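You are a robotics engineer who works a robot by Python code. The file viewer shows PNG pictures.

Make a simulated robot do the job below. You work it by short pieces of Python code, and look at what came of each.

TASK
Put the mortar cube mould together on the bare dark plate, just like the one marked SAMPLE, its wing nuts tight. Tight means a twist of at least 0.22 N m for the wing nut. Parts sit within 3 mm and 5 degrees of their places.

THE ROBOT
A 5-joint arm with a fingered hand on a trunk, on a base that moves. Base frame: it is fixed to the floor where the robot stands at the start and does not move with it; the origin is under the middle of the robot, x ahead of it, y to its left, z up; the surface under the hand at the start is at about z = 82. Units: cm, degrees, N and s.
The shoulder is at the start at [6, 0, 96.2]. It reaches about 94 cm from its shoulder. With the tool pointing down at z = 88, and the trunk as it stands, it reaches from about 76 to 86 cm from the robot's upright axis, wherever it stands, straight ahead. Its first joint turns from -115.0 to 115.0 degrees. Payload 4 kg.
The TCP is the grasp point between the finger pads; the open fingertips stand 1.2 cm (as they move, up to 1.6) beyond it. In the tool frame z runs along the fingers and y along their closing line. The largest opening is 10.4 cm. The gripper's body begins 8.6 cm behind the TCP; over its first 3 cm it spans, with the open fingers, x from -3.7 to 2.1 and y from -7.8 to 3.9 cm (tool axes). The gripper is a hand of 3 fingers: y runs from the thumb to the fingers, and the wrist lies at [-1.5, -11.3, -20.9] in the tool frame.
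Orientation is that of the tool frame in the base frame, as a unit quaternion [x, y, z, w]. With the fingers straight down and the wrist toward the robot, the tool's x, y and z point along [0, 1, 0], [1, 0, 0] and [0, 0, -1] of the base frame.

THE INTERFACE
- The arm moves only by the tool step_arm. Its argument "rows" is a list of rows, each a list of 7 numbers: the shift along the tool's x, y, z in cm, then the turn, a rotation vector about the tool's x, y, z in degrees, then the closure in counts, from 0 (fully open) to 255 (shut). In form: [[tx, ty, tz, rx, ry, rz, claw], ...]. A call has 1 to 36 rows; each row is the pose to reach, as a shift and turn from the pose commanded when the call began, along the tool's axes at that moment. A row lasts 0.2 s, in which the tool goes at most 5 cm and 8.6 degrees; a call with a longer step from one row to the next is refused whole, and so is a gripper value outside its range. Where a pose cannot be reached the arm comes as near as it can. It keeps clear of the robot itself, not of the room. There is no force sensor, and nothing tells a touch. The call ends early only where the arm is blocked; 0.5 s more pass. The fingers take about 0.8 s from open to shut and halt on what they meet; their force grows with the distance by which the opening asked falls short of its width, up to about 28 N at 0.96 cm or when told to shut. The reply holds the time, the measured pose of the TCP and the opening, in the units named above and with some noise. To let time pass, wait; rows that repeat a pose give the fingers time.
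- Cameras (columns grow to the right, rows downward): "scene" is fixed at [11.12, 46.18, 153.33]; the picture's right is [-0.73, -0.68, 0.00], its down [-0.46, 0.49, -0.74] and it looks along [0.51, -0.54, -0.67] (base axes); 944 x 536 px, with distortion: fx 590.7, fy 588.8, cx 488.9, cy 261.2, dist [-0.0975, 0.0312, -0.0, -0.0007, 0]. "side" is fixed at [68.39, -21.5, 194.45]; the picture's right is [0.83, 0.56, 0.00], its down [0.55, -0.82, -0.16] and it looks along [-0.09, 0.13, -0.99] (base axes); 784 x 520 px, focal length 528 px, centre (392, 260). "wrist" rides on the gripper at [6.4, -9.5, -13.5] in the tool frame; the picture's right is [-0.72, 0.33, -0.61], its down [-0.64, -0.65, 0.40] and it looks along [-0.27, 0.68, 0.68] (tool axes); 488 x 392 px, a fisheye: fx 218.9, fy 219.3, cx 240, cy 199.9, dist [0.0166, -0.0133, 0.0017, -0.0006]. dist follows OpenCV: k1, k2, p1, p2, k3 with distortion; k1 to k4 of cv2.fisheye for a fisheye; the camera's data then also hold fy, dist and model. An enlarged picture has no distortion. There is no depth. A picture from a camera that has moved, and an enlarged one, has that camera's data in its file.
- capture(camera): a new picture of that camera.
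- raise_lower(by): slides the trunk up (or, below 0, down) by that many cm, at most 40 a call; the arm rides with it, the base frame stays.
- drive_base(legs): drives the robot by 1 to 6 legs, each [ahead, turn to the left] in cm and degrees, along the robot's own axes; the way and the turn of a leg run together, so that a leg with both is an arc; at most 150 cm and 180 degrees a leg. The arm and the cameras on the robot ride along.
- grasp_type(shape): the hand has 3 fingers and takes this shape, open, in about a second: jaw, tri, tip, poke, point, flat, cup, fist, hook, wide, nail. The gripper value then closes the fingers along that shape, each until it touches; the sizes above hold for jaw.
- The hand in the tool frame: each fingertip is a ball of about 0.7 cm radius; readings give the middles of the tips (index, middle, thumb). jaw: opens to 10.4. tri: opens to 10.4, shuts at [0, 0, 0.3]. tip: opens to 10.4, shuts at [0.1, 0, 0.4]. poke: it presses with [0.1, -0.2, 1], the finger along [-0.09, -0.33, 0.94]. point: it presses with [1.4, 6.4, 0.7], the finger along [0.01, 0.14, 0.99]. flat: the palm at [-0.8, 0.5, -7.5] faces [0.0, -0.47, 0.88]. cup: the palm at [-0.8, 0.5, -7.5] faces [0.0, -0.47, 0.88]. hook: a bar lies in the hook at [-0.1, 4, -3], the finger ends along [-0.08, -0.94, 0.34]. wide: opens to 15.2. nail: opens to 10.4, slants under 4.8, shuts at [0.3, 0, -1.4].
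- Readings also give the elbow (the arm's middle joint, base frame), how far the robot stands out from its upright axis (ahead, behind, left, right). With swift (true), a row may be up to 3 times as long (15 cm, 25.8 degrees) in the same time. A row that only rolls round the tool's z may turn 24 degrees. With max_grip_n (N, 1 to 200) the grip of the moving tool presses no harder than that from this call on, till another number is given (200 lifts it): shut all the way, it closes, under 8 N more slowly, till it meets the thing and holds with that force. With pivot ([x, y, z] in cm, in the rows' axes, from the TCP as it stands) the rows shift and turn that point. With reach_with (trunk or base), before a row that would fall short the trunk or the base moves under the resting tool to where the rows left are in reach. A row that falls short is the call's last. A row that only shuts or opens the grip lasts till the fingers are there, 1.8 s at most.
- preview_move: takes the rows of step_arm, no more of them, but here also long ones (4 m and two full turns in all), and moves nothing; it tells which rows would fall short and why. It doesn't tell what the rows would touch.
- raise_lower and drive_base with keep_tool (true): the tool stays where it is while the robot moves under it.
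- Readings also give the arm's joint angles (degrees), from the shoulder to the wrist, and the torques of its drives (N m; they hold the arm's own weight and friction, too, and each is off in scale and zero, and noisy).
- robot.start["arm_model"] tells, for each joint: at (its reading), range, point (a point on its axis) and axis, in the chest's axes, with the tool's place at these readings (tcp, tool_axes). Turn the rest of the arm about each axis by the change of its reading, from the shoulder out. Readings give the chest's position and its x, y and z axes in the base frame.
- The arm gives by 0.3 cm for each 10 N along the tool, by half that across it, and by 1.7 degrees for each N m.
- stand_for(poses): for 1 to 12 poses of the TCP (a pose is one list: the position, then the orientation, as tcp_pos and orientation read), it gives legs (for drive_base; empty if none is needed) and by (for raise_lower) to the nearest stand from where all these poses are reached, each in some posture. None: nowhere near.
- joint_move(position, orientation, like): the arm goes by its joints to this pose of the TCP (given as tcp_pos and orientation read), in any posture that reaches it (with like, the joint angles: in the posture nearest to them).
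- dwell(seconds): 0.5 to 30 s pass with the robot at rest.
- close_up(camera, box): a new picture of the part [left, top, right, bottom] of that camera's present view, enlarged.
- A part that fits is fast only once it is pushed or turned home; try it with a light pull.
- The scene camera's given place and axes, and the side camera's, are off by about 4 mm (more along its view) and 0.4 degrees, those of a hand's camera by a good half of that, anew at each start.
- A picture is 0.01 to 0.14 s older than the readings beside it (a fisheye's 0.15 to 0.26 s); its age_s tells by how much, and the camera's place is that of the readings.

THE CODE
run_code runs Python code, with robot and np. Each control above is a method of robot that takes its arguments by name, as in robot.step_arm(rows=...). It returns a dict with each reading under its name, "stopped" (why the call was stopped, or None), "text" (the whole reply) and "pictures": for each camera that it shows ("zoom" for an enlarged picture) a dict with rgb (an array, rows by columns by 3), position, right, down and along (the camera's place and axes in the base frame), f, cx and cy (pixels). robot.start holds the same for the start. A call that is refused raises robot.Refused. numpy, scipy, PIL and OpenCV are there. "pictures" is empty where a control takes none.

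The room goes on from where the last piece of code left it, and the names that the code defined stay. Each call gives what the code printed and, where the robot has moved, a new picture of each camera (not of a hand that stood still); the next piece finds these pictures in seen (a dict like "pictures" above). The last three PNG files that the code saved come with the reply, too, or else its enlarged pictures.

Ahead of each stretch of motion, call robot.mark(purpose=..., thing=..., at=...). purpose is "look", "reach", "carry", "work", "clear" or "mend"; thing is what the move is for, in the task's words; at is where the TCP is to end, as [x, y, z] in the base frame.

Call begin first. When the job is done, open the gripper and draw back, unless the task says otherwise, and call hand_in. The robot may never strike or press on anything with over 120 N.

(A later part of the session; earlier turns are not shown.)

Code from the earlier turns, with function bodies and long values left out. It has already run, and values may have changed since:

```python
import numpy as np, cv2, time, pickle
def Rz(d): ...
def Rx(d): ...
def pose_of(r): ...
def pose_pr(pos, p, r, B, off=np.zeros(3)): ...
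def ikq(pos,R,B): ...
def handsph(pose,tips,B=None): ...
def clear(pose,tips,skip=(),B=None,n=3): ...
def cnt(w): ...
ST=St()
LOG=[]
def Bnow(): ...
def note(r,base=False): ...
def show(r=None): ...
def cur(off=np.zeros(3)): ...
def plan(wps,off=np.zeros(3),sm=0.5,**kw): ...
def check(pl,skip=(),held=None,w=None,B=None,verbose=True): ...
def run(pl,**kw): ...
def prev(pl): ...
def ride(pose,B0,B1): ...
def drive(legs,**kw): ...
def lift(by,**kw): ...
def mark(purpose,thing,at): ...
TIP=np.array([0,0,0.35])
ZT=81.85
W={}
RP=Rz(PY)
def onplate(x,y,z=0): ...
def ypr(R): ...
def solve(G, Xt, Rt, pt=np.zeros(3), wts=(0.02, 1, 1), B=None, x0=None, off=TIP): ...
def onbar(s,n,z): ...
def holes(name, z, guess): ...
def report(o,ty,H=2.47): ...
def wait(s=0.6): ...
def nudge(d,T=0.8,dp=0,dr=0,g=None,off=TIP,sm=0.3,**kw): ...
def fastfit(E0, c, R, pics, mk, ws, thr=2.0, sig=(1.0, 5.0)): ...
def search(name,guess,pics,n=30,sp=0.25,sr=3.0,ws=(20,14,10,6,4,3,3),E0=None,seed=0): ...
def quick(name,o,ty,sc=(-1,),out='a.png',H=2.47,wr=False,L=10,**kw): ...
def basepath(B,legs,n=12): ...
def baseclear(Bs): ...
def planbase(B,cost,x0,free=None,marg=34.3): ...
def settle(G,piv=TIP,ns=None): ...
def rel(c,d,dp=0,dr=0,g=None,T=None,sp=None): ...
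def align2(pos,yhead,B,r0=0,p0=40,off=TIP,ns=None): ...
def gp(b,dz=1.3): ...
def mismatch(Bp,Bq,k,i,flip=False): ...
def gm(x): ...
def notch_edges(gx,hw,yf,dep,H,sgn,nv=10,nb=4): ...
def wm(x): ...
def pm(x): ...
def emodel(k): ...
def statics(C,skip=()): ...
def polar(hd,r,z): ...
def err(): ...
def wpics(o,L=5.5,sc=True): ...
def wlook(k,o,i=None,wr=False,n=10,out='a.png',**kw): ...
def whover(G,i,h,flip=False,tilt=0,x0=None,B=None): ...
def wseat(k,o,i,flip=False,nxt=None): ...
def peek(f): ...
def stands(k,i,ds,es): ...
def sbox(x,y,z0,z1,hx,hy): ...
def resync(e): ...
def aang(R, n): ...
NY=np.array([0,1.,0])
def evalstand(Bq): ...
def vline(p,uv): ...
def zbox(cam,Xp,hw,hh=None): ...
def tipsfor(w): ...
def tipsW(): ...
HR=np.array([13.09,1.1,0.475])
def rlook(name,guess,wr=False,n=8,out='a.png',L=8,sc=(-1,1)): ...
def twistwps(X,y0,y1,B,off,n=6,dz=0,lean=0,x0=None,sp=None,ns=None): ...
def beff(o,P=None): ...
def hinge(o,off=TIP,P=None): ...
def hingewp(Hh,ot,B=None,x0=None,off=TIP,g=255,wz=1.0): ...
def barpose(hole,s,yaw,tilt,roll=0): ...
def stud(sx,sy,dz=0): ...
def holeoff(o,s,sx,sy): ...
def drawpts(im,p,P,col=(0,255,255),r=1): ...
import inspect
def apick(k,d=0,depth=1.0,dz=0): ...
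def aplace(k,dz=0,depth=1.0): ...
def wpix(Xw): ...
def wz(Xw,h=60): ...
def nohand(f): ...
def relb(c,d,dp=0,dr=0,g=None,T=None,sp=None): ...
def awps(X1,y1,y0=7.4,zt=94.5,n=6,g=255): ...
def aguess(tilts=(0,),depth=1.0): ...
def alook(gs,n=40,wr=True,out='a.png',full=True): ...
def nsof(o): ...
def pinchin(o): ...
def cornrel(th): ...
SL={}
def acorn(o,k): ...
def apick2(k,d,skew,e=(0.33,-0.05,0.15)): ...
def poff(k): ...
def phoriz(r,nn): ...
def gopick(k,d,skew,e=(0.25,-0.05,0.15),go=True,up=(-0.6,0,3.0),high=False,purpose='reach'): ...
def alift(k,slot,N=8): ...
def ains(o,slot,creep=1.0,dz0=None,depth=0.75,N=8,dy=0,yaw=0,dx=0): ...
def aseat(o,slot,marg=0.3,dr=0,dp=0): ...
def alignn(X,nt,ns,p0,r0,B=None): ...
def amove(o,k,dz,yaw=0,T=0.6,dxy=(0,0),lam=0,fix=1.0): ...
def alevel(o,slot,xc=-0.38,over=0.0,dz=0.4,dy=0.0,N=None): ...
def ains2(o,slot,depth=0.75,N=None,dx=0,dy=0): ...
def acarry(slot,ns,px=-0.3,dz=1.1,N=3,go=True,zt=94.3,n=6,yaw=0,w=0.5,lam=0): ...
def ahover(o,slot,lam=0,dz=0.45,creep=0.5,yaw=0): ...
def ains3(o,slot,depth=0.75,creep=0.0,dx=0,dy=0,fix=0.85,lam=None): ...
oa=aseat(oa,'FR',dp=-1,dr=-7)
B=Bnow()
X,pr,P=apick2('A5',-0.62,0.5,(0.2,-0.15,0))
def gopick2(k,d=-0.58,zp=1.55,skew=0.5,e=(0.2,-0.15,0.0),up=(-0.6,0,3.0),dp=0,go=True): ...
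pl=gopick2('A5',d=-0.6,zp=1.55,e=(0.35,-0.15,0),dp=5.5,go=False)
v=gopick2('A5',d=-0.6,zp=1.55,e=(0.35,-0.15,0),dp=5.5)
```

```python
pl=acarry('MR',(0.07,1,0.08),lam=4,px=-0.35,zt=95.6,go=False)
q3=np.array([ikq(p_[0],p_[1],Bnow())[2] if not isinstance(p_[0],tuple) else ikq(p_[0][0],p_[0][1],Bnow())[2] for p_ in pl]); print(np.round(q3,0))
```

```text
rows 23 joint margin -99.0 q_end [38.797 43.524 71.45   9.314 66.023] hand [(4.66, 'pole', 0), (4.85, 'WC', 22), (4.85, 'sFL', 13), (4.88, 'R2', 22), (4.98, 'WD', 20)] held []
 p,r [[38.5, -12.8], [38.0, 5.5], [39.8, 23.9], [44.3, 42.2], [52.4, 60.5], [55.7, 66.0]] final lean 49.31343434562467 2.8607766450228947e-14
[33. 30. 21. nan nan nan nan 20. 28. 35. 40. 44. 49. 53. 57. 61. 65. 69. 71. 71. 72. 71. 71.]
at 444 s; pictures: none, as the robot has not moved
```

```python
def acarry(slot,ns,px=-0.3,dz=1.1,N=3,go=True,zt=94.3,n=6,yaw=0,w=0.5,lam=0,bow=0,dp0=0):
    m,yw,_=SL[slot]
    X1=onplate(m[0]+px,m[1]+0.03-0.05*lam,4.94+dz+4.1)
    c=cur(TIP); X0=np.array(c[:3]); p,r=c[3:5]; r0=r
    ns=np.array(ns,float); ns/=np.linalg.norm(ns)
    (p1,r1),P,res=alignn(X1,RP@Rz(yw+yaw)@Rx(lam)@np.array([0,-1.,0]),ns,58,65)
    ph=phoriz(r1,ns); wps=[]
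    for i in range(1,n):
        s=i/n
        X=X0+(X1-X0)*np.array([s,s,0]); X[2]=(zt if s>0.3 else zt-2.2); X[0]-=bow*np.sin(np.pi*s**0.8)
        if i==n-1: X[2]=min(zt,X1[2]+1.2)
        u=min(1,s*n/(n-0.7))
        nn=NY*(1-u)+ns*u; r=r0+(r1-r0)*u
        wps.append([*X,phoriz(r,nn)+(p1-ph)*u**2+dp0*(1-u)**2,r,255])
    wps.append([*X1,p1,r1,255,0.7])
    pl=plan(wps,off=TIP,om=36); check(pl)
    q3=np.array([ikq(p_[0],p_[1],Bnow())[2] if not isinstance(p_[0],tuple) else ikq(p_[0][0],p_[0][1],Bnow())[2] for p_ in pl]); print(np.round(q3,0))
    if not go or not np.all(q3>28): return None
    run(pl,max_grip_n=N); wait(w)
    gs=aguess((0,6,-6,12,-12,-20,20))
    gs=[(g[0]+RP@np.array([0.25,0.25,0]),g[1]@Rx(l)) for g in gs for l in ((0,lam) if lam else (0,))]
    o=alook(gs,n=84); acorn(o,slot); print(' ns',nsof(o),'pinch',pinchin(o))
    return o
oa=acarry('MR',(0.075,1,0.08),lam=4,px=-0.35,zt=95.0,bow=3.2,dp0=5)
```

```text
rows 22 joint margin 32.9 q_end [38.798 43.438 71.395  9.494 66.371] hand [(4.68, 'pole', 0), (4.97, 'WC', 21), (4.98, 'R2', 21), (5.08, 'rack', 0), (5.22, 'WD', 19)] held []
[35. 37. 40. 42. 45. 47. 48. 50. 53. 55. 57. 60. 62. 64. 67. 69. 72. 73. 73. 72. 72. 71.]
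t 449.2 tcp [ 53.28 -17.4   93.63] err [ 0.056 -0.03   0.193] [-0.023  0.464  0.347] w 0.05 q [38.8 43.3 70.9 10.3 65.8] tq [  0.52 -22.85  -9.08  -1.33   0.08] B [ -4.639  43.866  96.16  -12.996] tips [[0.04, 0.82, 0.45], [-0.77, -0.35, -5.24], [-0.04, -0.99, 0.31]]
t 449.7 tcp [ 53.26 -17.4   93.63] err [ 0.036 -0.03   0.193] [-0.023  0.464  0.347] w 0.05 q [38.8 43.3 70.9 10.3 65.8] tq [  0.45 -22.98  -9.06  -1.24   0.09] B [ -4.639  43.866  96.16  -12.996] tips [[0.04, 0.82, 0.45], [-0.77, -0.35, -5.24], [-0.04, -0.99, 0.31]]
A c [ 54.069 -17.459  91.685] plate [ 0.182 -2.918  8.615] ypr [-2.109 -7.188  3.719] moved [ 0.    -0.015 -0.032 -0.4    0.02   0.451] sd [0.008 0.009 0.013 0.165 0.266 0.184] fit 222 0.95 1439 0.92 wcam [-0.22   0.485  0.314  0.322  0.102  0.208]
 near corner off [0.57  0.025 0.885] far corner off [ 0.524 -0.14   1.573] yaw/tilt/lean [-1.73 -7.19  3.72]
 ns [0.065 0.996 0.059] pinch [-0.388  0.121  1.582]
at 450 s; pictures: scene, wrist, side, a.png
```

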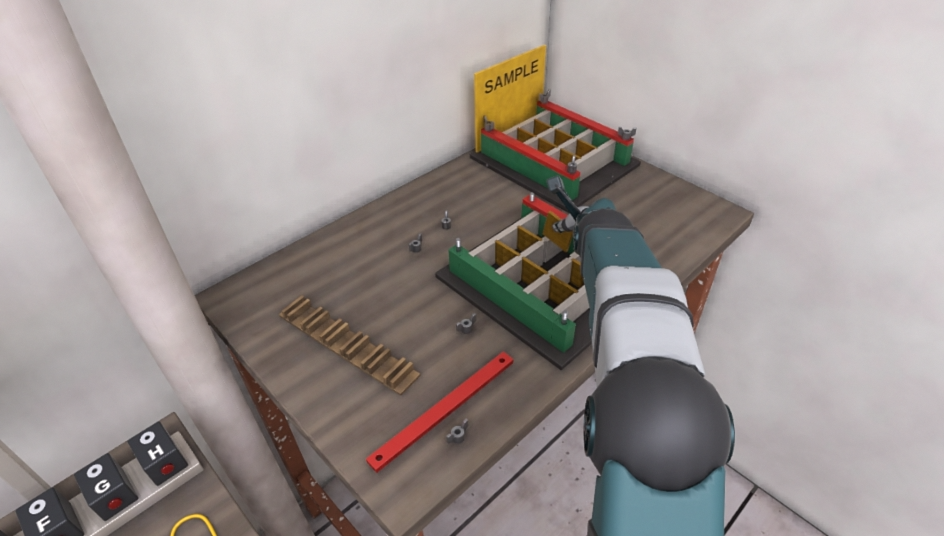

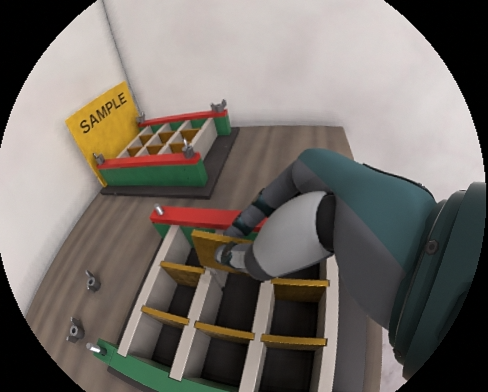

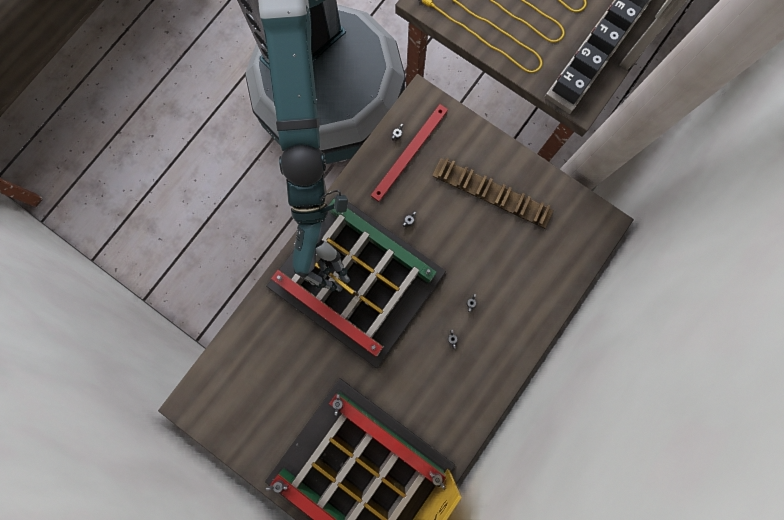

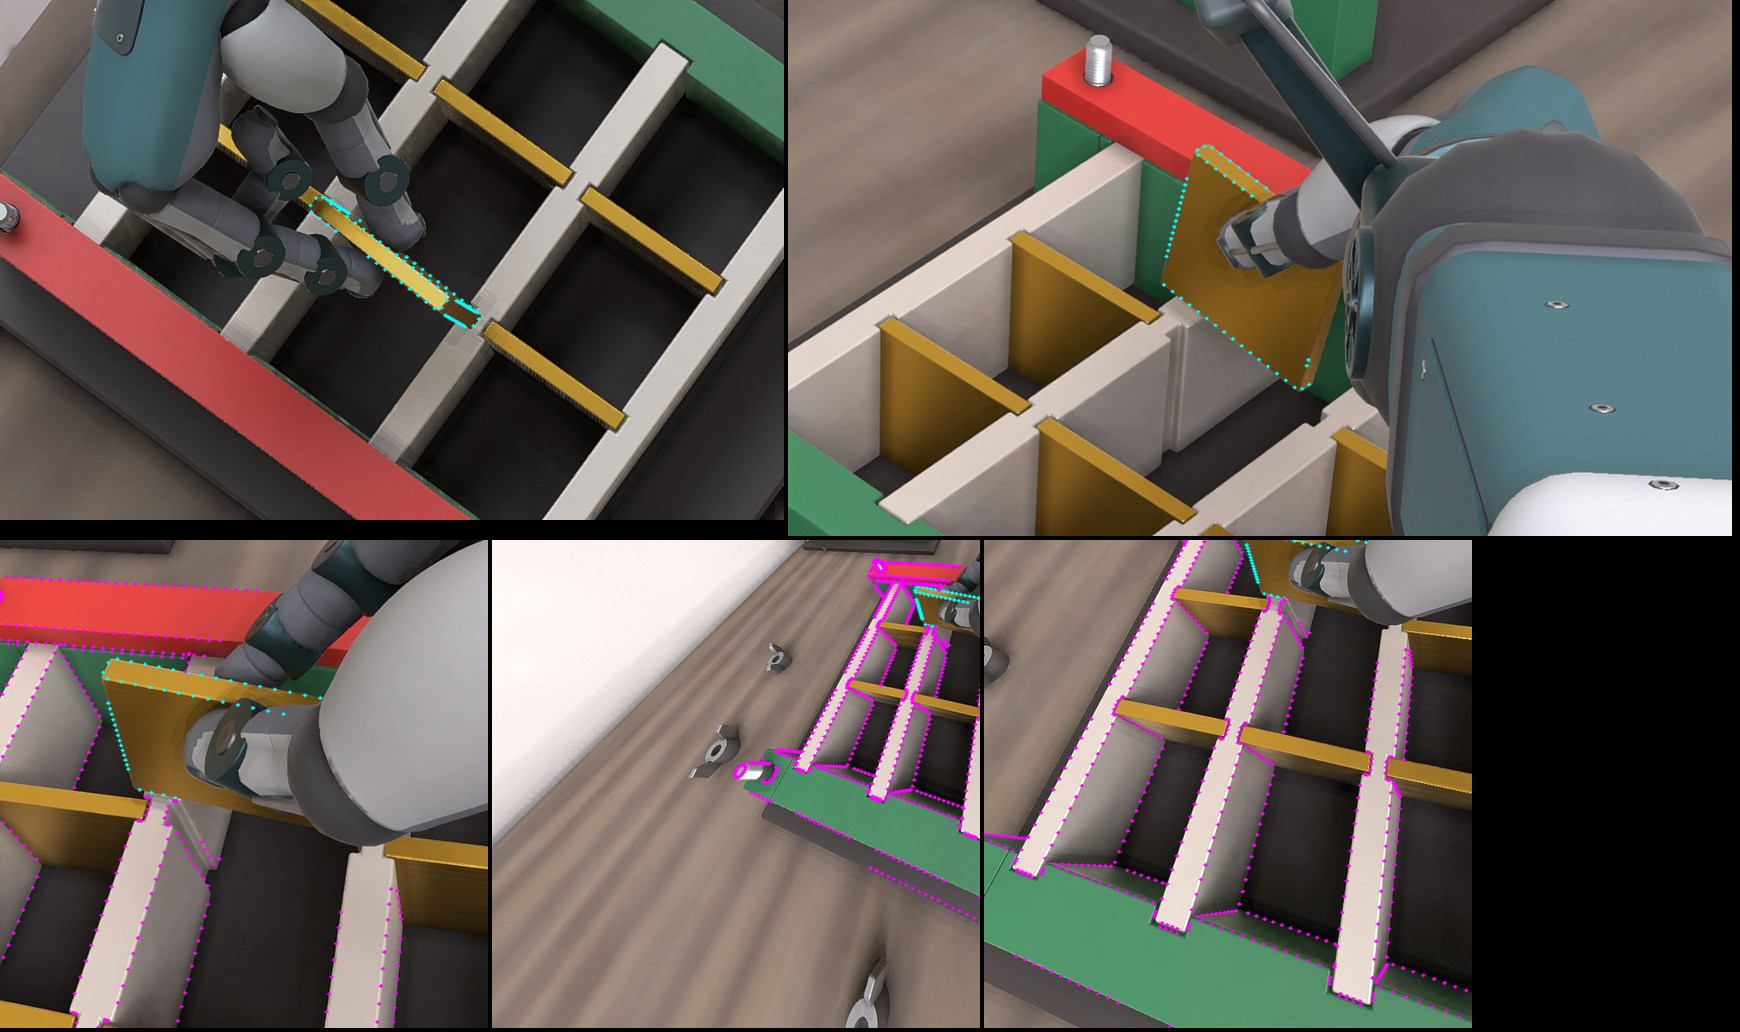

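```python
oa=ahover(oa,'MR',lam=3.7,dz=0.45)
cs=acorn(oa,'MR'); e_=ypr((RP@Rz(SL['MR'][1])).T@oa[1])
if abs(e_[0])<1.6 and abs(e_[1])<6 and min(cs[0][2],cs[1][2])>0.05:
    oa=ains3(oa,'MR')
```

```text
move [-0.329  0.036 -0.737] dp,dr -2.05 -2.82 -> ypr [-0.63 -4.11  3.71]
 move [-0.322  0.036 -0.737] dp,dr -2.04 -2.81 -> ypr [-0.63 -4.11  3.71]
rows 6 joint margin 61.5 q_end [38.95  44.049 70.119 12.202 63.557] hand [(4.17, 'WC', 5), (4.46, 'R2', 5), (4.63, 'aNR', 5), (4.78, 'WD', 5)] held []
t 451.2 tcp [ 52.94 -17.46  93.01] err [ 0.025 -0.131  0.296] [-0.349  0.281  0.333] w 0.05 q [39.  43.9 70.  12.5 62.9] tq [  0.35 -22.6   -9.01  -1.31   0.11] B [ -4.639  43.866  96.16  -12.996] tips [[0.04, 0.82, 0.45], [-0.77, -0.35, -5.24], [0.07, -0.99, 0.34]]
t 451.7 tcp [ 52.94 -17.46  92.99] err [ 0.025 -0.131  0.276] [-0.349  0.281  0.333] w 0.05 q [39.  43.9 70.  12.5 62.9] tq [  0.4  -22.9   -9.1   -1.23   0.11] B [ -4.639  43.866  96.16  -12.996] tips [[0.04, 0.82, 0.45], [-0.77, -0.35, -5.24], [0.07, -0.99, 0.34]]
A c [ 53.584 -17.421  90.879] plate [-0.305 -2.9    7.809] ypr [-1.212 -3.954  3.824] moved [ 0.002  0.016  0.071  0.734  0.627 -0.225] sd [0.008 0.01  0.016 0.164 0.305 0.22 ] fit 205 0.95 1479 0.93 wcam [-0.064  0.5    0.288  0.305  0.033  0.234]
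 near corner off [-0.073  0.008  0.221] far corner off [-0.087 -0.071  0.6  ] yaw/tilt/lean [-0.83 -3.95  3.82]
 ns [0.056 0.997 0.053] pinch [-0.308  0.157  1.612]
 near corner off [-0.073  0.008  0.221] far corner off [-0.087 -0.071  0.6  ] yaw/tilt/lean [-0.83 -3.95  3.82]
 move [ 0.139  0.025 -0.102] dp,dr -0.53 -0.76 -> ypr [-0.67 -3.14  3.82]
 move [ 0.118  0.035 -0.001] dp,dr -0.54 -0.77 -> ypr [-0.67 -3.13  3.82]
rows 9 joint margin 62.1 q_end [38.821 45.114 69.795 12.002 62.783] hand [(3.23, 'WC', 8), (3.44, 'R2', 8), (3.76, 'WD', 8), (3.82, 'aNR', 8)] held []
t 453.8 tcp [ 53.17 -17.33  91.74] err [ 0.068 -0.046  0.174] [-0.154  0.344  0.233] w 0.05 q [38.8 44.9 69.8 12.2 62.3] tq [  0.32 -22.85  -8.89  -1.27   0.13] B [ -4.639  43.866  96.16  -12.996] tips [[0.04, 0.82, 0.45], [-0.77, -0.35, -5.24], [0.07, -0.99, 0.34]]
t 454.3 tcp [ 53.16 -17.32  91.76] err [ 0.058 -0.036  0.194] [-0.154  0.344  0.233] w 0.05 q [38.8 44.9 69.9 12.2 62.3] tq [  0.35 -23.3   -9.14  -1.21   0.13] B [ -4.639  43.866  96.16  -12.996] tips [[0.04, 0.82, 0.45], [-0.77, -0.35, -5.24], [0.07, -0.99, 0.34]]
A c [ 53.728 -17.331  89.708] plate [-0.164 -2.805  6.638] ypr [-0.614 -2.932  3.194] moved [-0.005 -0.012  0.01  -0.153  0.186  0.016] sd [0.009 0.009 0.014 0.165 0.286 0.186] fit 203 0.9 1392 0.93 wcam [-0.23   0.584  0.279  0.364  0.026  0.205]
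 near corner off [ 0.018  0.051 -0.906] far corner off [ 0.011  0.029 -0.624] yaw/tilt/lean [-0.24 -2.93  3.19]
 ns [0.063 0.997 0.045] pinch [-0.295  0.104  1.627]
at 454 s; pictures: scene, wrist, side, a.png
```

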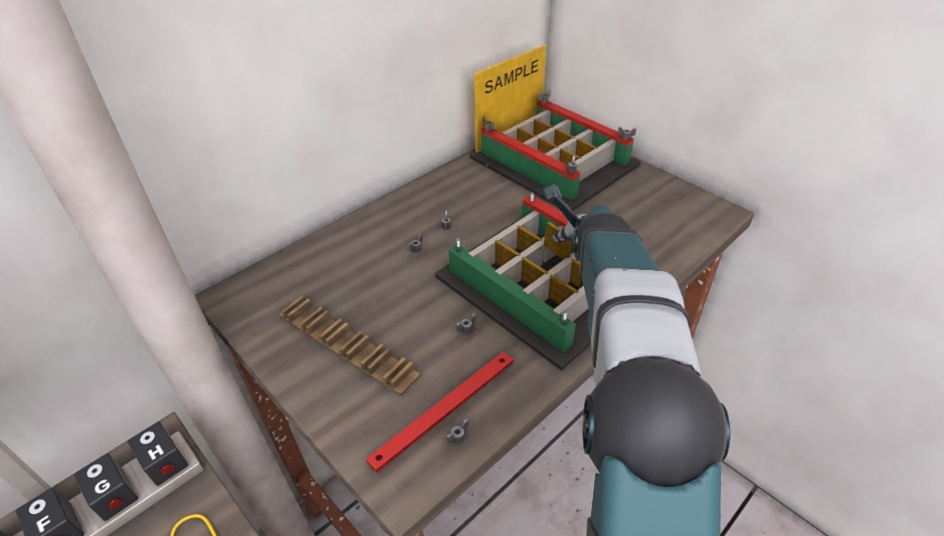

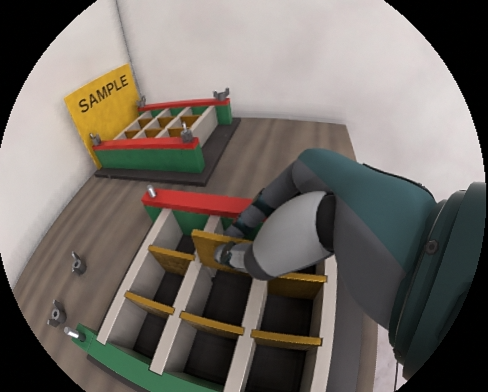

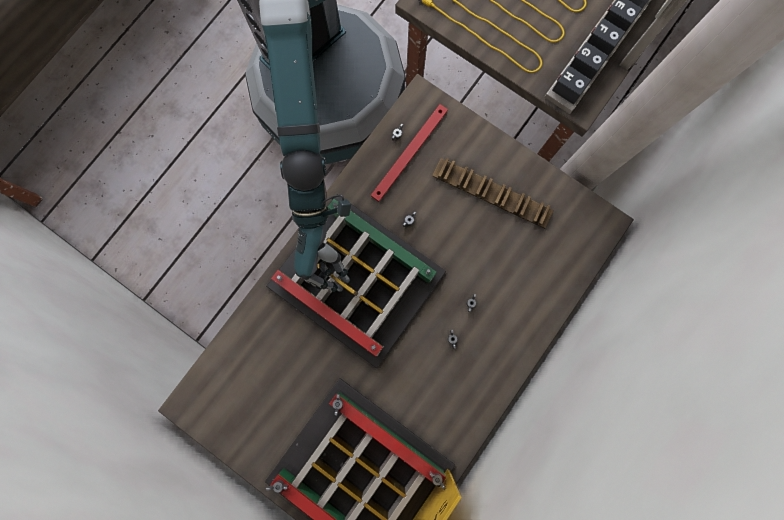

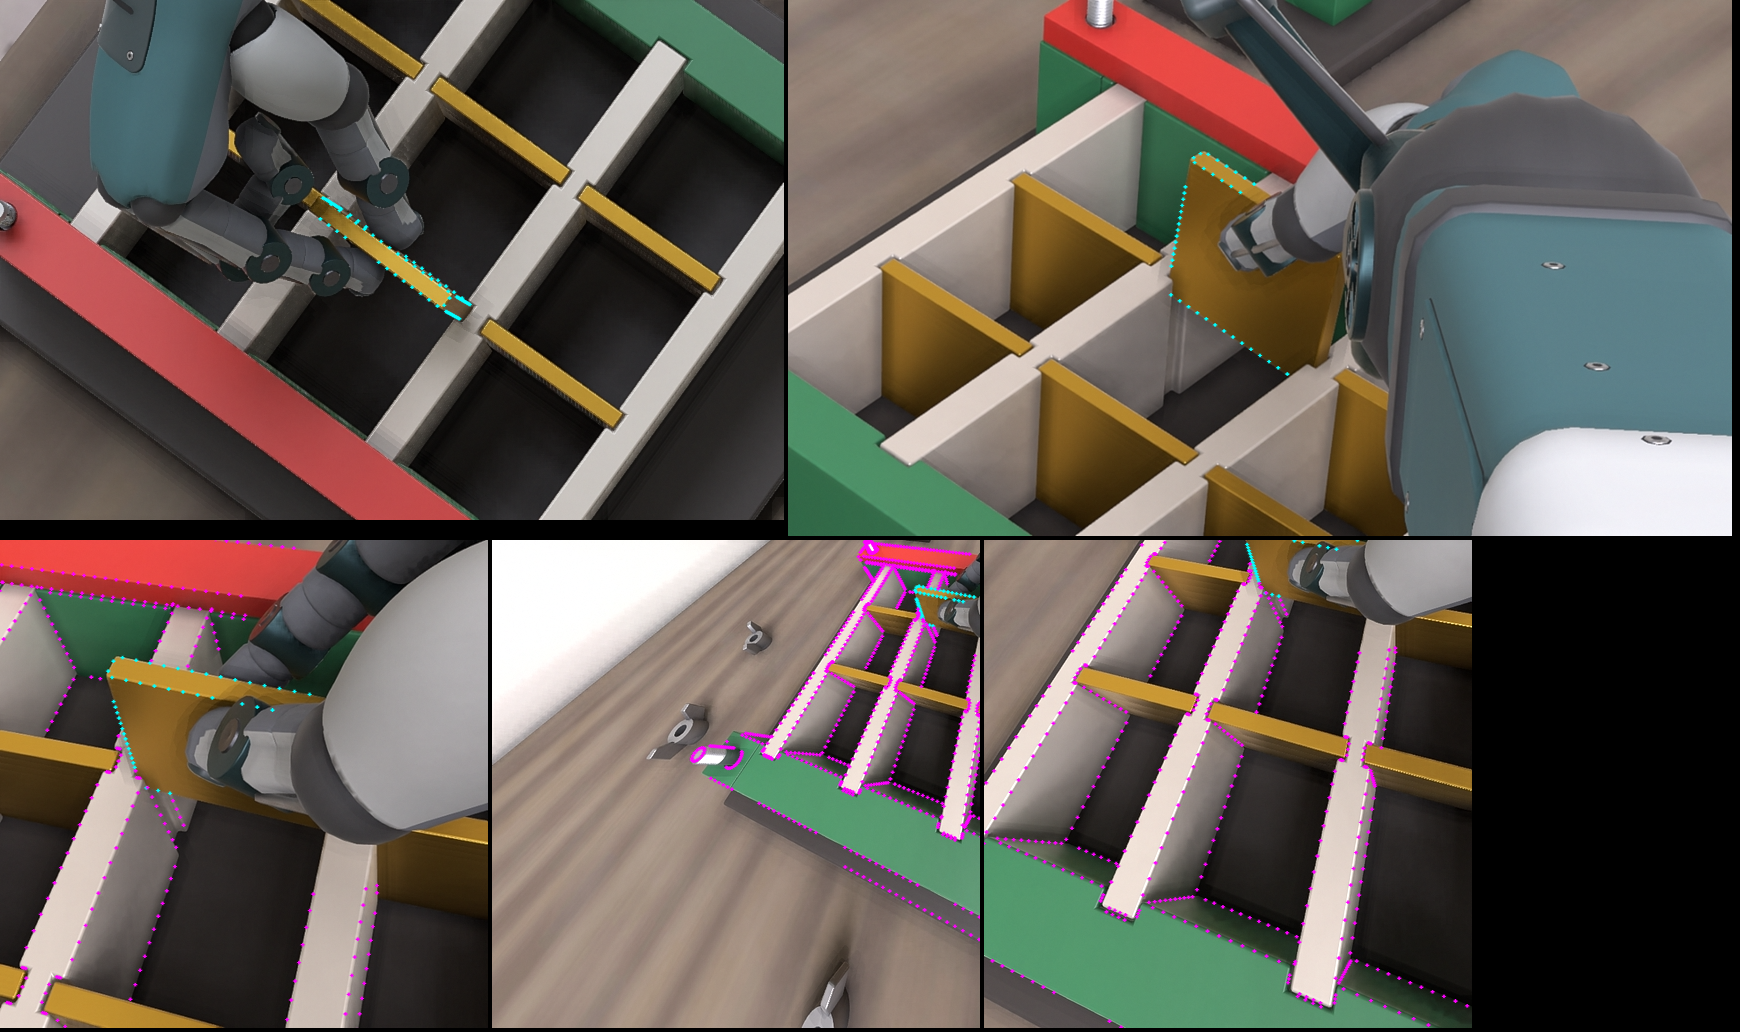

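```python
oa=aseat(oa,'MR',dp=0,dr=-4)
```

```text
seat move [ 0.2   0.18 -4.15] release height 0.15 [(0.33, 'WC'), (0.41, 'aNR'), (0.92, 'R2')]
t 456.8 tcp [ 53.35 -17.04  87.92] err [0.034 0.07  0.348] [-0.073  0.13   0.18 ] w 0.21 q [38.6 47.5 71.3  8.1 58.5] tq [  0.08 -22.79  -7.61  -0.76   0.05] B [ -4.639  43.866  96.16  -12.996] tips [[0.1, 0.82, 0.34], [-0.81, -0.26, -5.5], [0.07, -0.86, 0.37]]
t 458.1 tcp [ 53.36 -17.04  87.91] err [0.044 0.07  0.338] [-0.137  0.135  0.032] w 2.08 q [38.6 47.6 71.2  8.2 58.5] tq [  0.34 -22.07  -8.28  -0.92   0.05] B [ -4.639  43.866  96.16  -12.996] tips [[-0.11, 1.77, 0.4], [-0.93, -0.36, -4.75], [-0.02, -1.67, 0.32]]
A c [ 53.658 -17.189  85.54 ] plate [-0.24  -2.665  2.47 ] ypr [-0.287  0.176  0.196] moved [-0.004 -0.013 -0.026 -0.339 -0.237  0.058] sd [0.011 0.011 0.013 0.188 0.302 0.203] fit 169 0.97 1050 0.93 wcam [-0.161  0.435  0.146  0.253 -0.057  0.219]
 near corner off [-0.197  0.046 -4.932] far corner off [-0.197  0.055 -4.949] yaw/tilt/lean [0.09 0.18 0.2 ]
 top edge z above walls -0.0005225970202102914
at 458 s; pictures: scene, wrist, side, a.png
```

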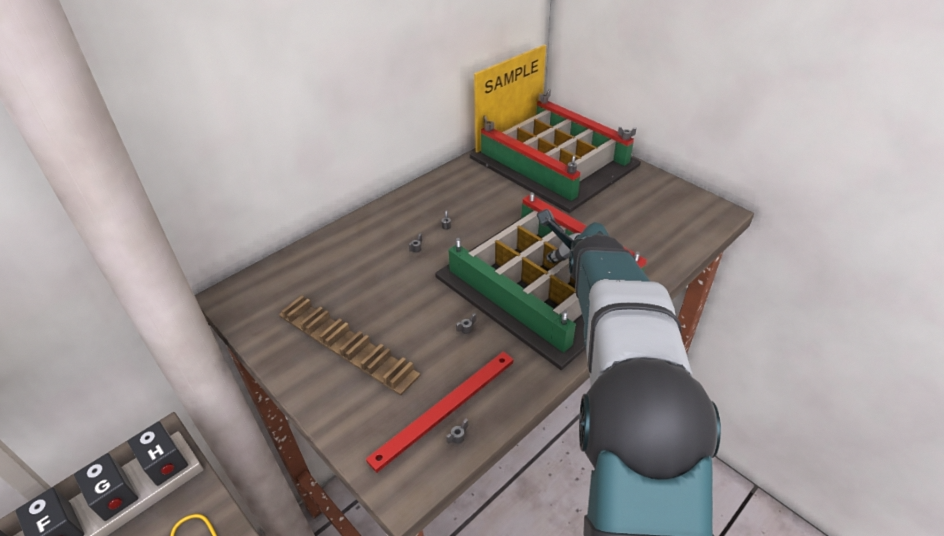

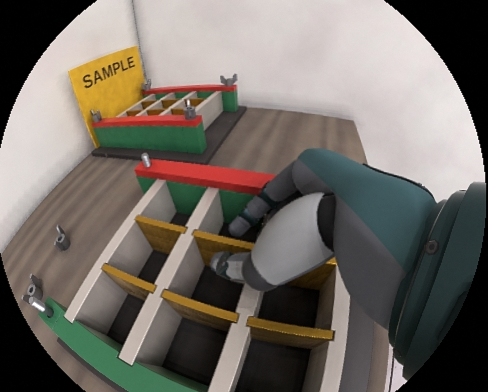

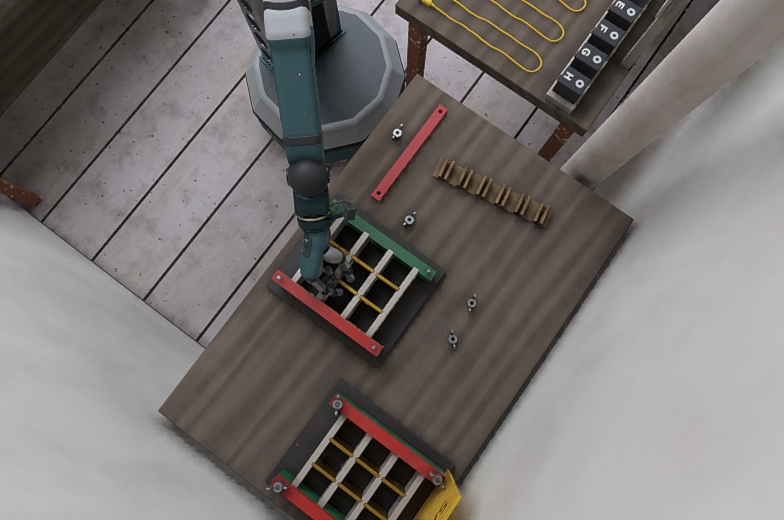

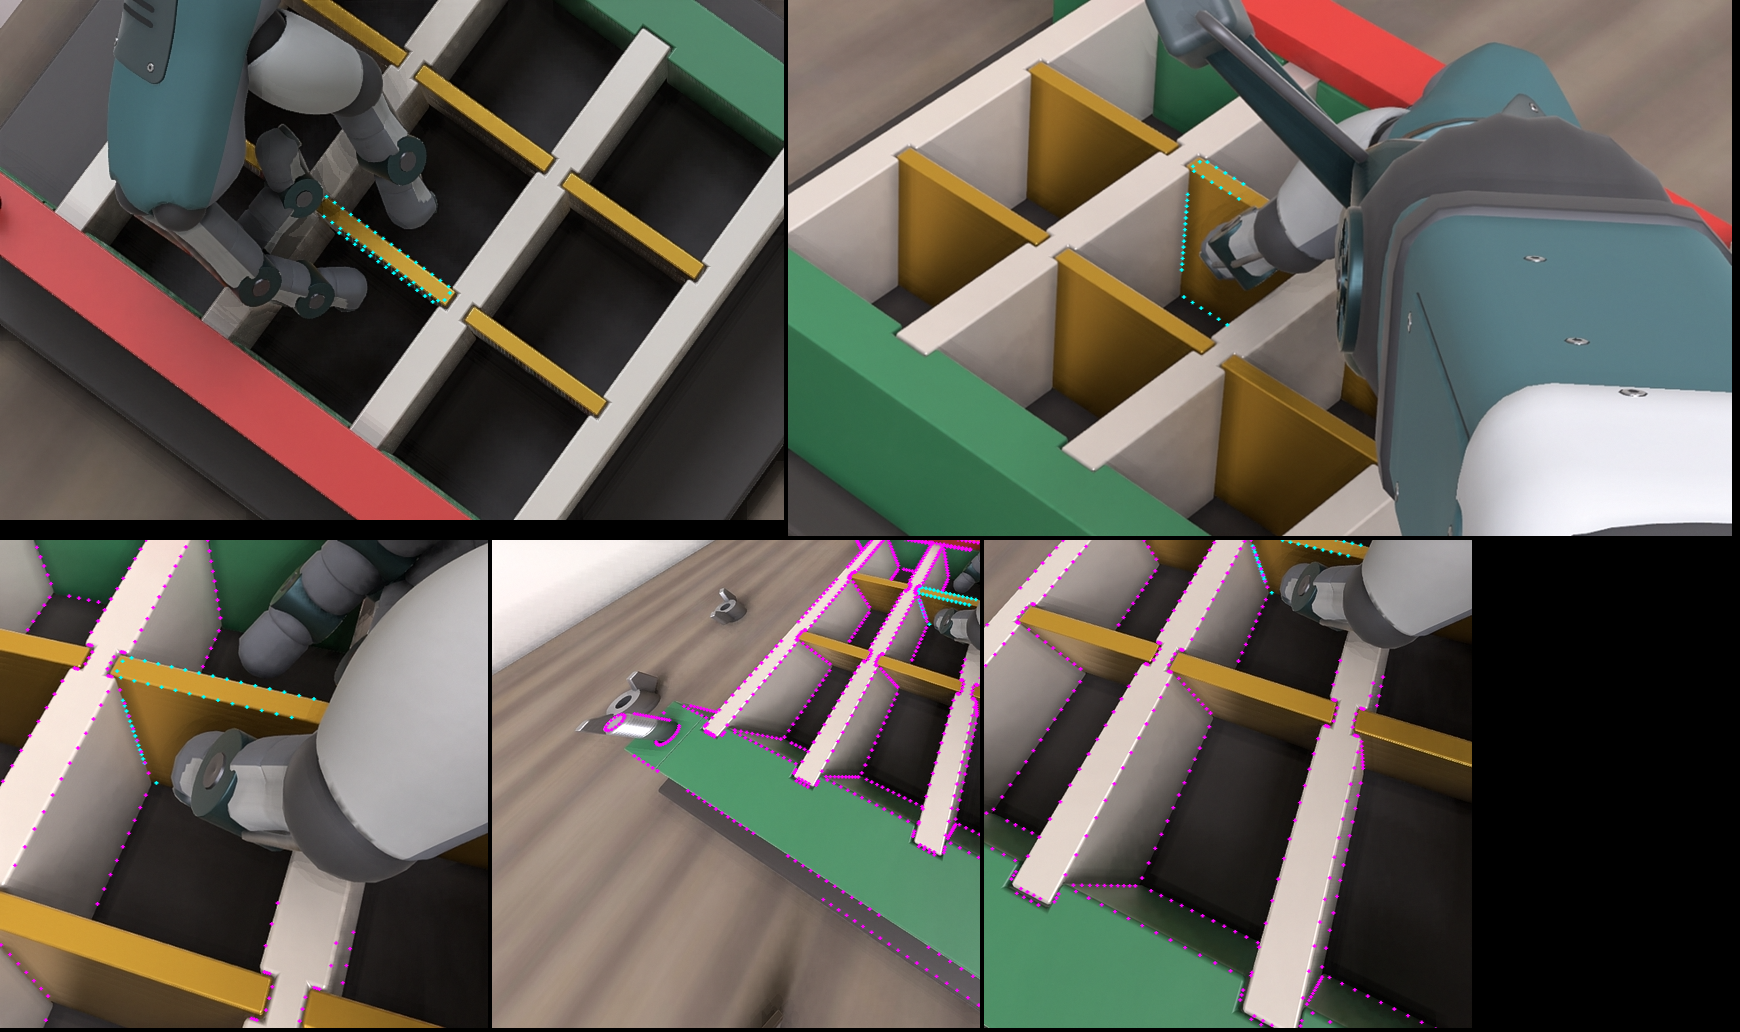

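```python
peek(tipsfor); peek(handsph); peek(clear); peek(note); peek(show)
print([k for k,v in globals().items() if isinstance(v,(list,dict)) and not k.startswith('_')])
print([a for a in dir(ST) if not a.startswith('_')])
```

```text
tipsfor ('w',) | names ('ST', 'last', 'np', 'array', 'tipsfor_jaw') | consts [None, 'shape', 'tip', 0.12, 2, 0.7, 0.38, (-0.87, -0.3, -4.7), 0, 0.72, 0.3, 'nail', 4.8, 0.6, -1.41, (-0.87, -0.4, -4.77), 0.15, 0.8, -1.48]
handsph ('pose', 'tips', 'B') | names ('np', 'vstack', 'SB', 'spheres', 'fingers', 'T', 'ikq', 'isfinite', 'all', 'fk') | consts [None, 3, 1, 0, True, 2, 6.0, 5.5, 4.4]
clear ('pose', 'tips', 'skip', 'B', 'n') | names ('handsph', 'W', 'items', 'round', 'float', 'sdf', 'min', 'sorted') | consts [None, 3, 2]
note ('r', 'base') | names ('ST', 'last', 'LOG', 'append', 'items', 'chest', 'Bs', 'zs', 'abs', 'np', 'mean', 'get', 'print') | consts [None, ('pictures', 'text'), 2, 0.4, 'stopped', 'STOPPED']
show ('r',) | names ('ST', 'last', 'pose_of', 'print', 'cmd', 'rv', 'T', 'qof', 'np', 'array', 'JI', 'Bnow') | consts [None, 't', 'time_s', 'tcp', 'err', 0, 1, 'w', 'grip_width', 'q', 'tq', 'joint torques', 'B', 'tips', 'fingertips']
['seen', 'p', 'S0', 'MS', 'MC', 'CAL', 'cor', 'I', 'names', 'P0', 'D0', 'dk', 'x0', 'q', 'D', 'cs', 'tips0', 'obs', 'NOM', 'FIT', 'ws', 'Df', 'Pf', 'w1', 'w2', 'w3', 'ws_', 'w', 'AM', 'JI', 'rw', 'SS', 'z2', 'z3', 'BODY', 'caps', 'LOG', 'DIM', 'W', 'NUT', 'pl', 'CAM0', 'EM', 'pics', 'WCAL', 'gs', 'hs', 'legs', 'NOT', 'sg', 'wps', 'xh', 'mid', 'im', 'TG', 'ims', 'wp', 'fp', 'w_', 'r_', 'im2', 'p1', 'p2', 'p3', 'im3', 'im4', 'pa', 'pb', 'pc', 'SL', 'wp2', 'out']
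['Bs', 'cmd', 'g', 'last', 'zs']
at 458 s; pictures: none, as the robot has not moved
```

```python
print(len(LOG), type(LOG[-1]), LOG[-1].keys() if isinstance(LOG[-1],dict) else '')
for L_ in LOG:
    if isinstance(L_,dict) and 195<L_.get('time_s',0)<277:
        P=pose_of(L_); Rr=P[1]
        print(L_['time_s'],L_.get('shape'),np.round(P[0],1),'lean',round(np.degrees(np.arccos(-Rr[2,2])),1),'xz',round(Rr[2,0],2),'yhead',round(np.degrees(np.arctan2(Rr[1,1],Rr[0,1])),0),L_['grip_width'],L_['fingertips'],L_['robot x, y, heading'])
```

```text
200 <class 'dict'> dict_keys(['stopped', 'time_s', 'tcp_pos', 'orientation', 'grip_width', 'shape', 'fingertips', 'joint angles', 'joint torques', 'elbow', "joints allow a turn about the tool's z of", 'trunk travel left (down, up)', 'robot x, y, heading', 'stands out', 'chest position', 'chest axes'])
196.0 jaw [ 50.8 -14.6  91.4] lean 20.6 xz -0.35 yhead 0.0 0.72 [[0.56, 1.04, 0.42], [-0.98, 1.03, 0.43], [0.01, -1.05, 0.36]] [2.05, 15.27, -80.2]
198.8 jaw [ 50.8 -14.6  87.3] lean 20.8 xz -0.35 yhead -0.0 0.7 [[0.56, 1.04, 0.42], [-1.18, 1.11, 0.36], [0.01, -1.05, 0.36]] [2.05, 15.27, -80.2]
203.0 jaw [ 56.2 -34.6  96.8] lean 2.4 xz -0.04 yhead -37.0 2.88 [[0.59, 2.11, 0.35], [-1.08, 2.17, 0.4], [-0.02, -2.31, 0.3]] [2.05, 15.27, -80.2]
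203.9 tip [ 56.2 -34.6  96.8] lean 2.4 xz -0.04 yhead -37.0 10.26 [[0.12, 5.73, 0.32], [-0.96, -0.33, -4.3], [-0.02, -5.84, 0.23]] [2.05, 15.26, -80.2]
206.4 tip [81.2 -7.7 96.6] lean 2.3 xz -0.04 yhead -3.0 9.57 [[0.12, 5.73, 0.32], [-0.85, -0.29, -4.69], [-0.02, -5.84, 0.23]] [8.26, 2.47, -45.5]
211.4 tip [88.1 -7.1 84.6] lean 2.2 xz -0.03 yhead -3.0 3.69 [[0.03, 2.29, 0.38], [-0.87, -0.5, -4.72], [-0.02, -2.6, 0.32]] [8.27, 2.46, -45.5]
213.1 tip [88.  -6.9 83.2] lean 2.0 xz -0.04 yhead -2.0 3.73 [[0.1, 2.4, 0.4], [-0.89, -0.43, -4.71], [-0.02, -2.6, 0.32]] [8.27, 2.45, -45.5]
213.8 tip [88.2 -6.7 83.3] lean 2.2 xz -0.04 yhead -2.0 2.01 [[-0.1, 2.28, 0.47], [-0.89, -0.43, -4.71], [0.01, -1.97, 0.47]] [8.27, 2.45, -45.5]
215.3 tip [88.  -6.9 83.3] lean 2.2 xz -0.04 yhead -2.0 1.38 [[0.1, 1.29, 0.49], [-0.9, -0.26, -5.38], [0.04, -1.91, 0.28]] [8.27, 2.45, -45.5]
217.3 tip [88.  -6.8 84.2] lean 2.3 xz -0.04 yhead -2.0 0.84 [[0.25, 0.21, 0.18], [-0.88, -0.48, -5.47], [0.03, -1.07, 0.08]] [8.27, 2.45, -45.5]
218.6 tip [87.5 -7.  85.4] lean 2.3 xz -0.04 yhead -2.0 0.0 [[0.24, 0.48, 0.35], [-0.94, -0.38, -5.05], [-0.02, -0.43, 0.28]] [8.27, 2.45, -45.5]
219.5 nail [87.5 -7.  85.4] lean 2.3 xz -0.04 yhead -2.0 9.37 [[0.03, 4.98, 0.52], [-0.84, -0.45, -4.78], [-0.03, -5.75, 0.29]] [8.27, 2.45, -45.5]
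221.6 nail [87.5 -7.  85.4] lean 2.3 xz -0.04 yhead -2.0 3.21 [[0.12, 2.19, -1.41], [-0.86, -0.43, -4.77], [0.15, -2.42, -1.48]] [8.27, 2.45, -45.5]
223.7 nail [87.5 -6.8 81.3] lean 3.2 xz -0.06 yhead -1.0 3.31 [[0.24, 2.25, -1.48], [-0.89, -0.4, -4.7], [0.21, -2.36, -1.48]] [8.27, 2.45, -45.5]
224.4 nail [87.5 -6.9 81.3] lean 3.3 xz -0.06 yhead -1.0 2.62 [[0.31, 1.77, -1.5], [-0.89, -0.4, -4.7], [0.23, -2.05, -1.55]] [8.27, 2.45, -45.5]
226.6 nail [87.5 -7.  82.3] lean 3.2 xz -0.06 yhead -1.0 1.43 [[0.34, 1.39, -1.16], [-0.86, -0.29, -5.83], [0.36, -1.84, -1.4]] [8.27, 2.45, -45.5]
228.6 nail [87.5 -7.  82.3] lean 3.2 xz -0.06 yhead -1.0 1.43 [[0.34, 1.39, -1.16], [-0.86, -0.29, -5.83], [0.36, -1.84, -1.4]] [8.27, 2.45, -45.5]
233.3 nail [ 57.  -17.3  88.7] lean 2.5 xz -0.04 yhead -18.0 1.47 [[0.36, 1.39, -1.22], [-0.89, -0.23, -5.93], [0.21, -1.8, -1.38]] [8.27, 2.45, -45.5]
234.9 nail [ 57.  -17.2  87.6] lean 2.5 xz -0.04 yhead -18.0 1.51 [[0.36, 1.39, -1.22], [-0.89, -0.23, -5.93], [0.21, -1.8, -1.38]] [8.27, 2.45, -45.5]
237.6 nail [ 57.2 -17.3  91.5] lean 2.4 xz -0.03 yhead -18.0 3.3 [[0.21, 2.38, -1.35], [-0.97, -0.44, -4.82], [0.23, -2.46, -1.52]] [8.27, 2.45, -45.5]
238.5 tip [ 57.1 -17.3  91.5] lean 2.5 xz -0.04 yhead -18.0 9.41 [[-0.01, 5.34, 0.38], [-0.97, -0.44, -4.82], [0.07, -5.78, 0.24]] [8.27, 2.45, -45.5]
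244.4 tip [ 57.1 -17.3  88.8] lean 3.0 xz -0.05 yhead -17.0 3.12 [[0.05, 2.34, 0.39], [-0.85, -0.36, -4.74], [0.0, -2.51, 0.33]] [8.27, 2.45, -45.5]
245.9 tip [ 57.  -17.2  88.8] lean 2.9 xz -0.05 yhead -17.0 1.85 [[-0.02, 1.52, 0.33], [-0.8, -0.27, -5.2], [0.03, -1.55, 0.27]] [8.27, 2.45, -45.5]
247.3 tip [ 57.1 -17.1  89.2] lean 2.8 xz -0.05 yhead -17.0 1.84 [[-0.02, 1.52, 0.33], [-0.82, -0.26, -5.9], [0.03, -1.55, 0.27]] [8.27, 2.45, -45.5]
249.9 tip [ 57.  -17.4  89.4] lean 15.0 xz 0.26 yhead -42.0 1.74 [[-0.06, 1.42, 0.39], [-0.82, -0.26, -5.9], [-0.34, -1.46, 0.35]] [8.27, 2.45, -45.5]
253.2 tip [ 57.  -17.4  96.2] lean 40.3 xz 0.65 yhead -65.0 1.78 [[-0.06, 1.42, 0.39], [-0.82, -0.26, -5.9], [0.03, -1.54, 0.33]] [8.27, 2.45, -45.5]
255.3 tip [ 59.6 -16.7  89.1] lean 40.4 xz 0.65 yhead -63.0 1.78 [[-0.02, 1.46, 0.28], [-0.82, -0.26, -5.9], [0.03, -1.54, 0.33]] [8.27, 2.45, -45.5]
257.4 tip [ 59.6 -16.7  91.2] lean 40.5 xz 0.65 yhead -63.0 1.78 [[-0.02, 1.46, 0.28], [-0.82, -0.26, -5.9], [0.03, -1.54, 0.33]] [8.27, 2.45, -45.5]
259.6 tip [ 57.4 -13.9  90.4] lean 22.4 xz 0.38 yhead -46.0 1.68 [[-0.02, 1.46, 0.28], [-0.82, -0.26, -5.9], [0.27, -1.6, 0.27]] [8.27, 2.45, -45.5]
263.6 tip [ 39.2 -39.7  97.7] lean 27.1 xz 0.46 yhead -90.0 1.69 [[-0.02, 1.46, 0.28], [-0.82, -0.26, -5.9], [-0.15, -1.58, 0.33]] [8.27, 2.45, -45.5]
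269.7 tip [41.8 25.6 97.7] lean 27.2 xz 0.46 yhead -58.0 1.74 [[-0.02, 1.46, 0.28], [-0.82, -0.26, -5.9], [-0.04, -1.56, 0.34]] [-6.76, 44.15, -12.9]
270.8 tip [44.4 24.9 97.8] lean 27.2 xz 0.46 yhead -58.0 1.74 [[-0.02, 1.46, 0.28], [-0.82, -0.26, -5.9], [-0.04, -1.56, 0.34]] [-4.92, 43.94, -13.0]
275.4 tip [ 53.3 -23.9  93.1] lean 37.1 xz 0.6 yhead -94.0 1.74 [[-0.02, 1.46, 0.28], [-0.82, -0.26, -5.9], [-0.04, -1.56, 0.34]] [-4.92, 43.94, -13.0]
275.9 tip [ 53.3 -23.9  93.1] lean 37.1 xz 0.6 yhead -94.0 1.74 [[-0.02, 1.46, 0.28], [-0.82, -0.26, -5.9], [-0.04, -1.56, 0.34]] [-4.92, 43.94, -13.0]
at 458 s; pictures: none, as the robot has not moved
```

```python
sv=W.pop('R1'); oR=rlook('R',sv[:2],wr=False,n=10); W['R1']=(oR[0],oR[1],HR); print(oR[0]-sv[0])
B=Bnow()
yR=np.degrees(np.arctan2(oR[1][1,0],oR[1][0,0]))
NC=np.array([0.2,-0.1,-0.65])
pr,P=align2(np.array([oR[0][0],oR[0][1],ZT+0.2]),yR-90,B,r0=-35,p0=45,off=NC,ns=NY)
print(yR,pr,np.degrees(np.arccos(-P[1][2,2])),ikq(P[0],P[1],B))
Xl=onplate(-3.19,5.6,4.94+0.2); Pl=pose_pr(Xl,pr[0],pr[1],B,NC); print('lay yaw',np.degrees(np.arctan2(Pl[1][1,1],Pl[1][0,1]))+90,ikq(Pl[0],Pl[1],B))
```

```text
R c [47.902 15.495 82.337] plate [-7.331 29.755 -0.733] ypr [89.946 -0.053 -0.331] moved [ 0.    -0.     0.     0.001 -0.005  0.001] sd [0.002 0.004 0.004 0.03  0.163 0.015] fit 699 1.0 12 1.0 wcam [-0.17   0.472  0.188  0.282 -0.03   0.218]
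[-0.002  0.004  0.012]
87.59673903034698 [ 42.566 -34.876] 22.752684158340443 [ 16.581  21.123 119.565  -3.249 -34.876]
lay yaw 71.69459592184327 [ 32.484  40.855  74.527  22.057 -34.876]
at 458 s; pictures: a.png
```

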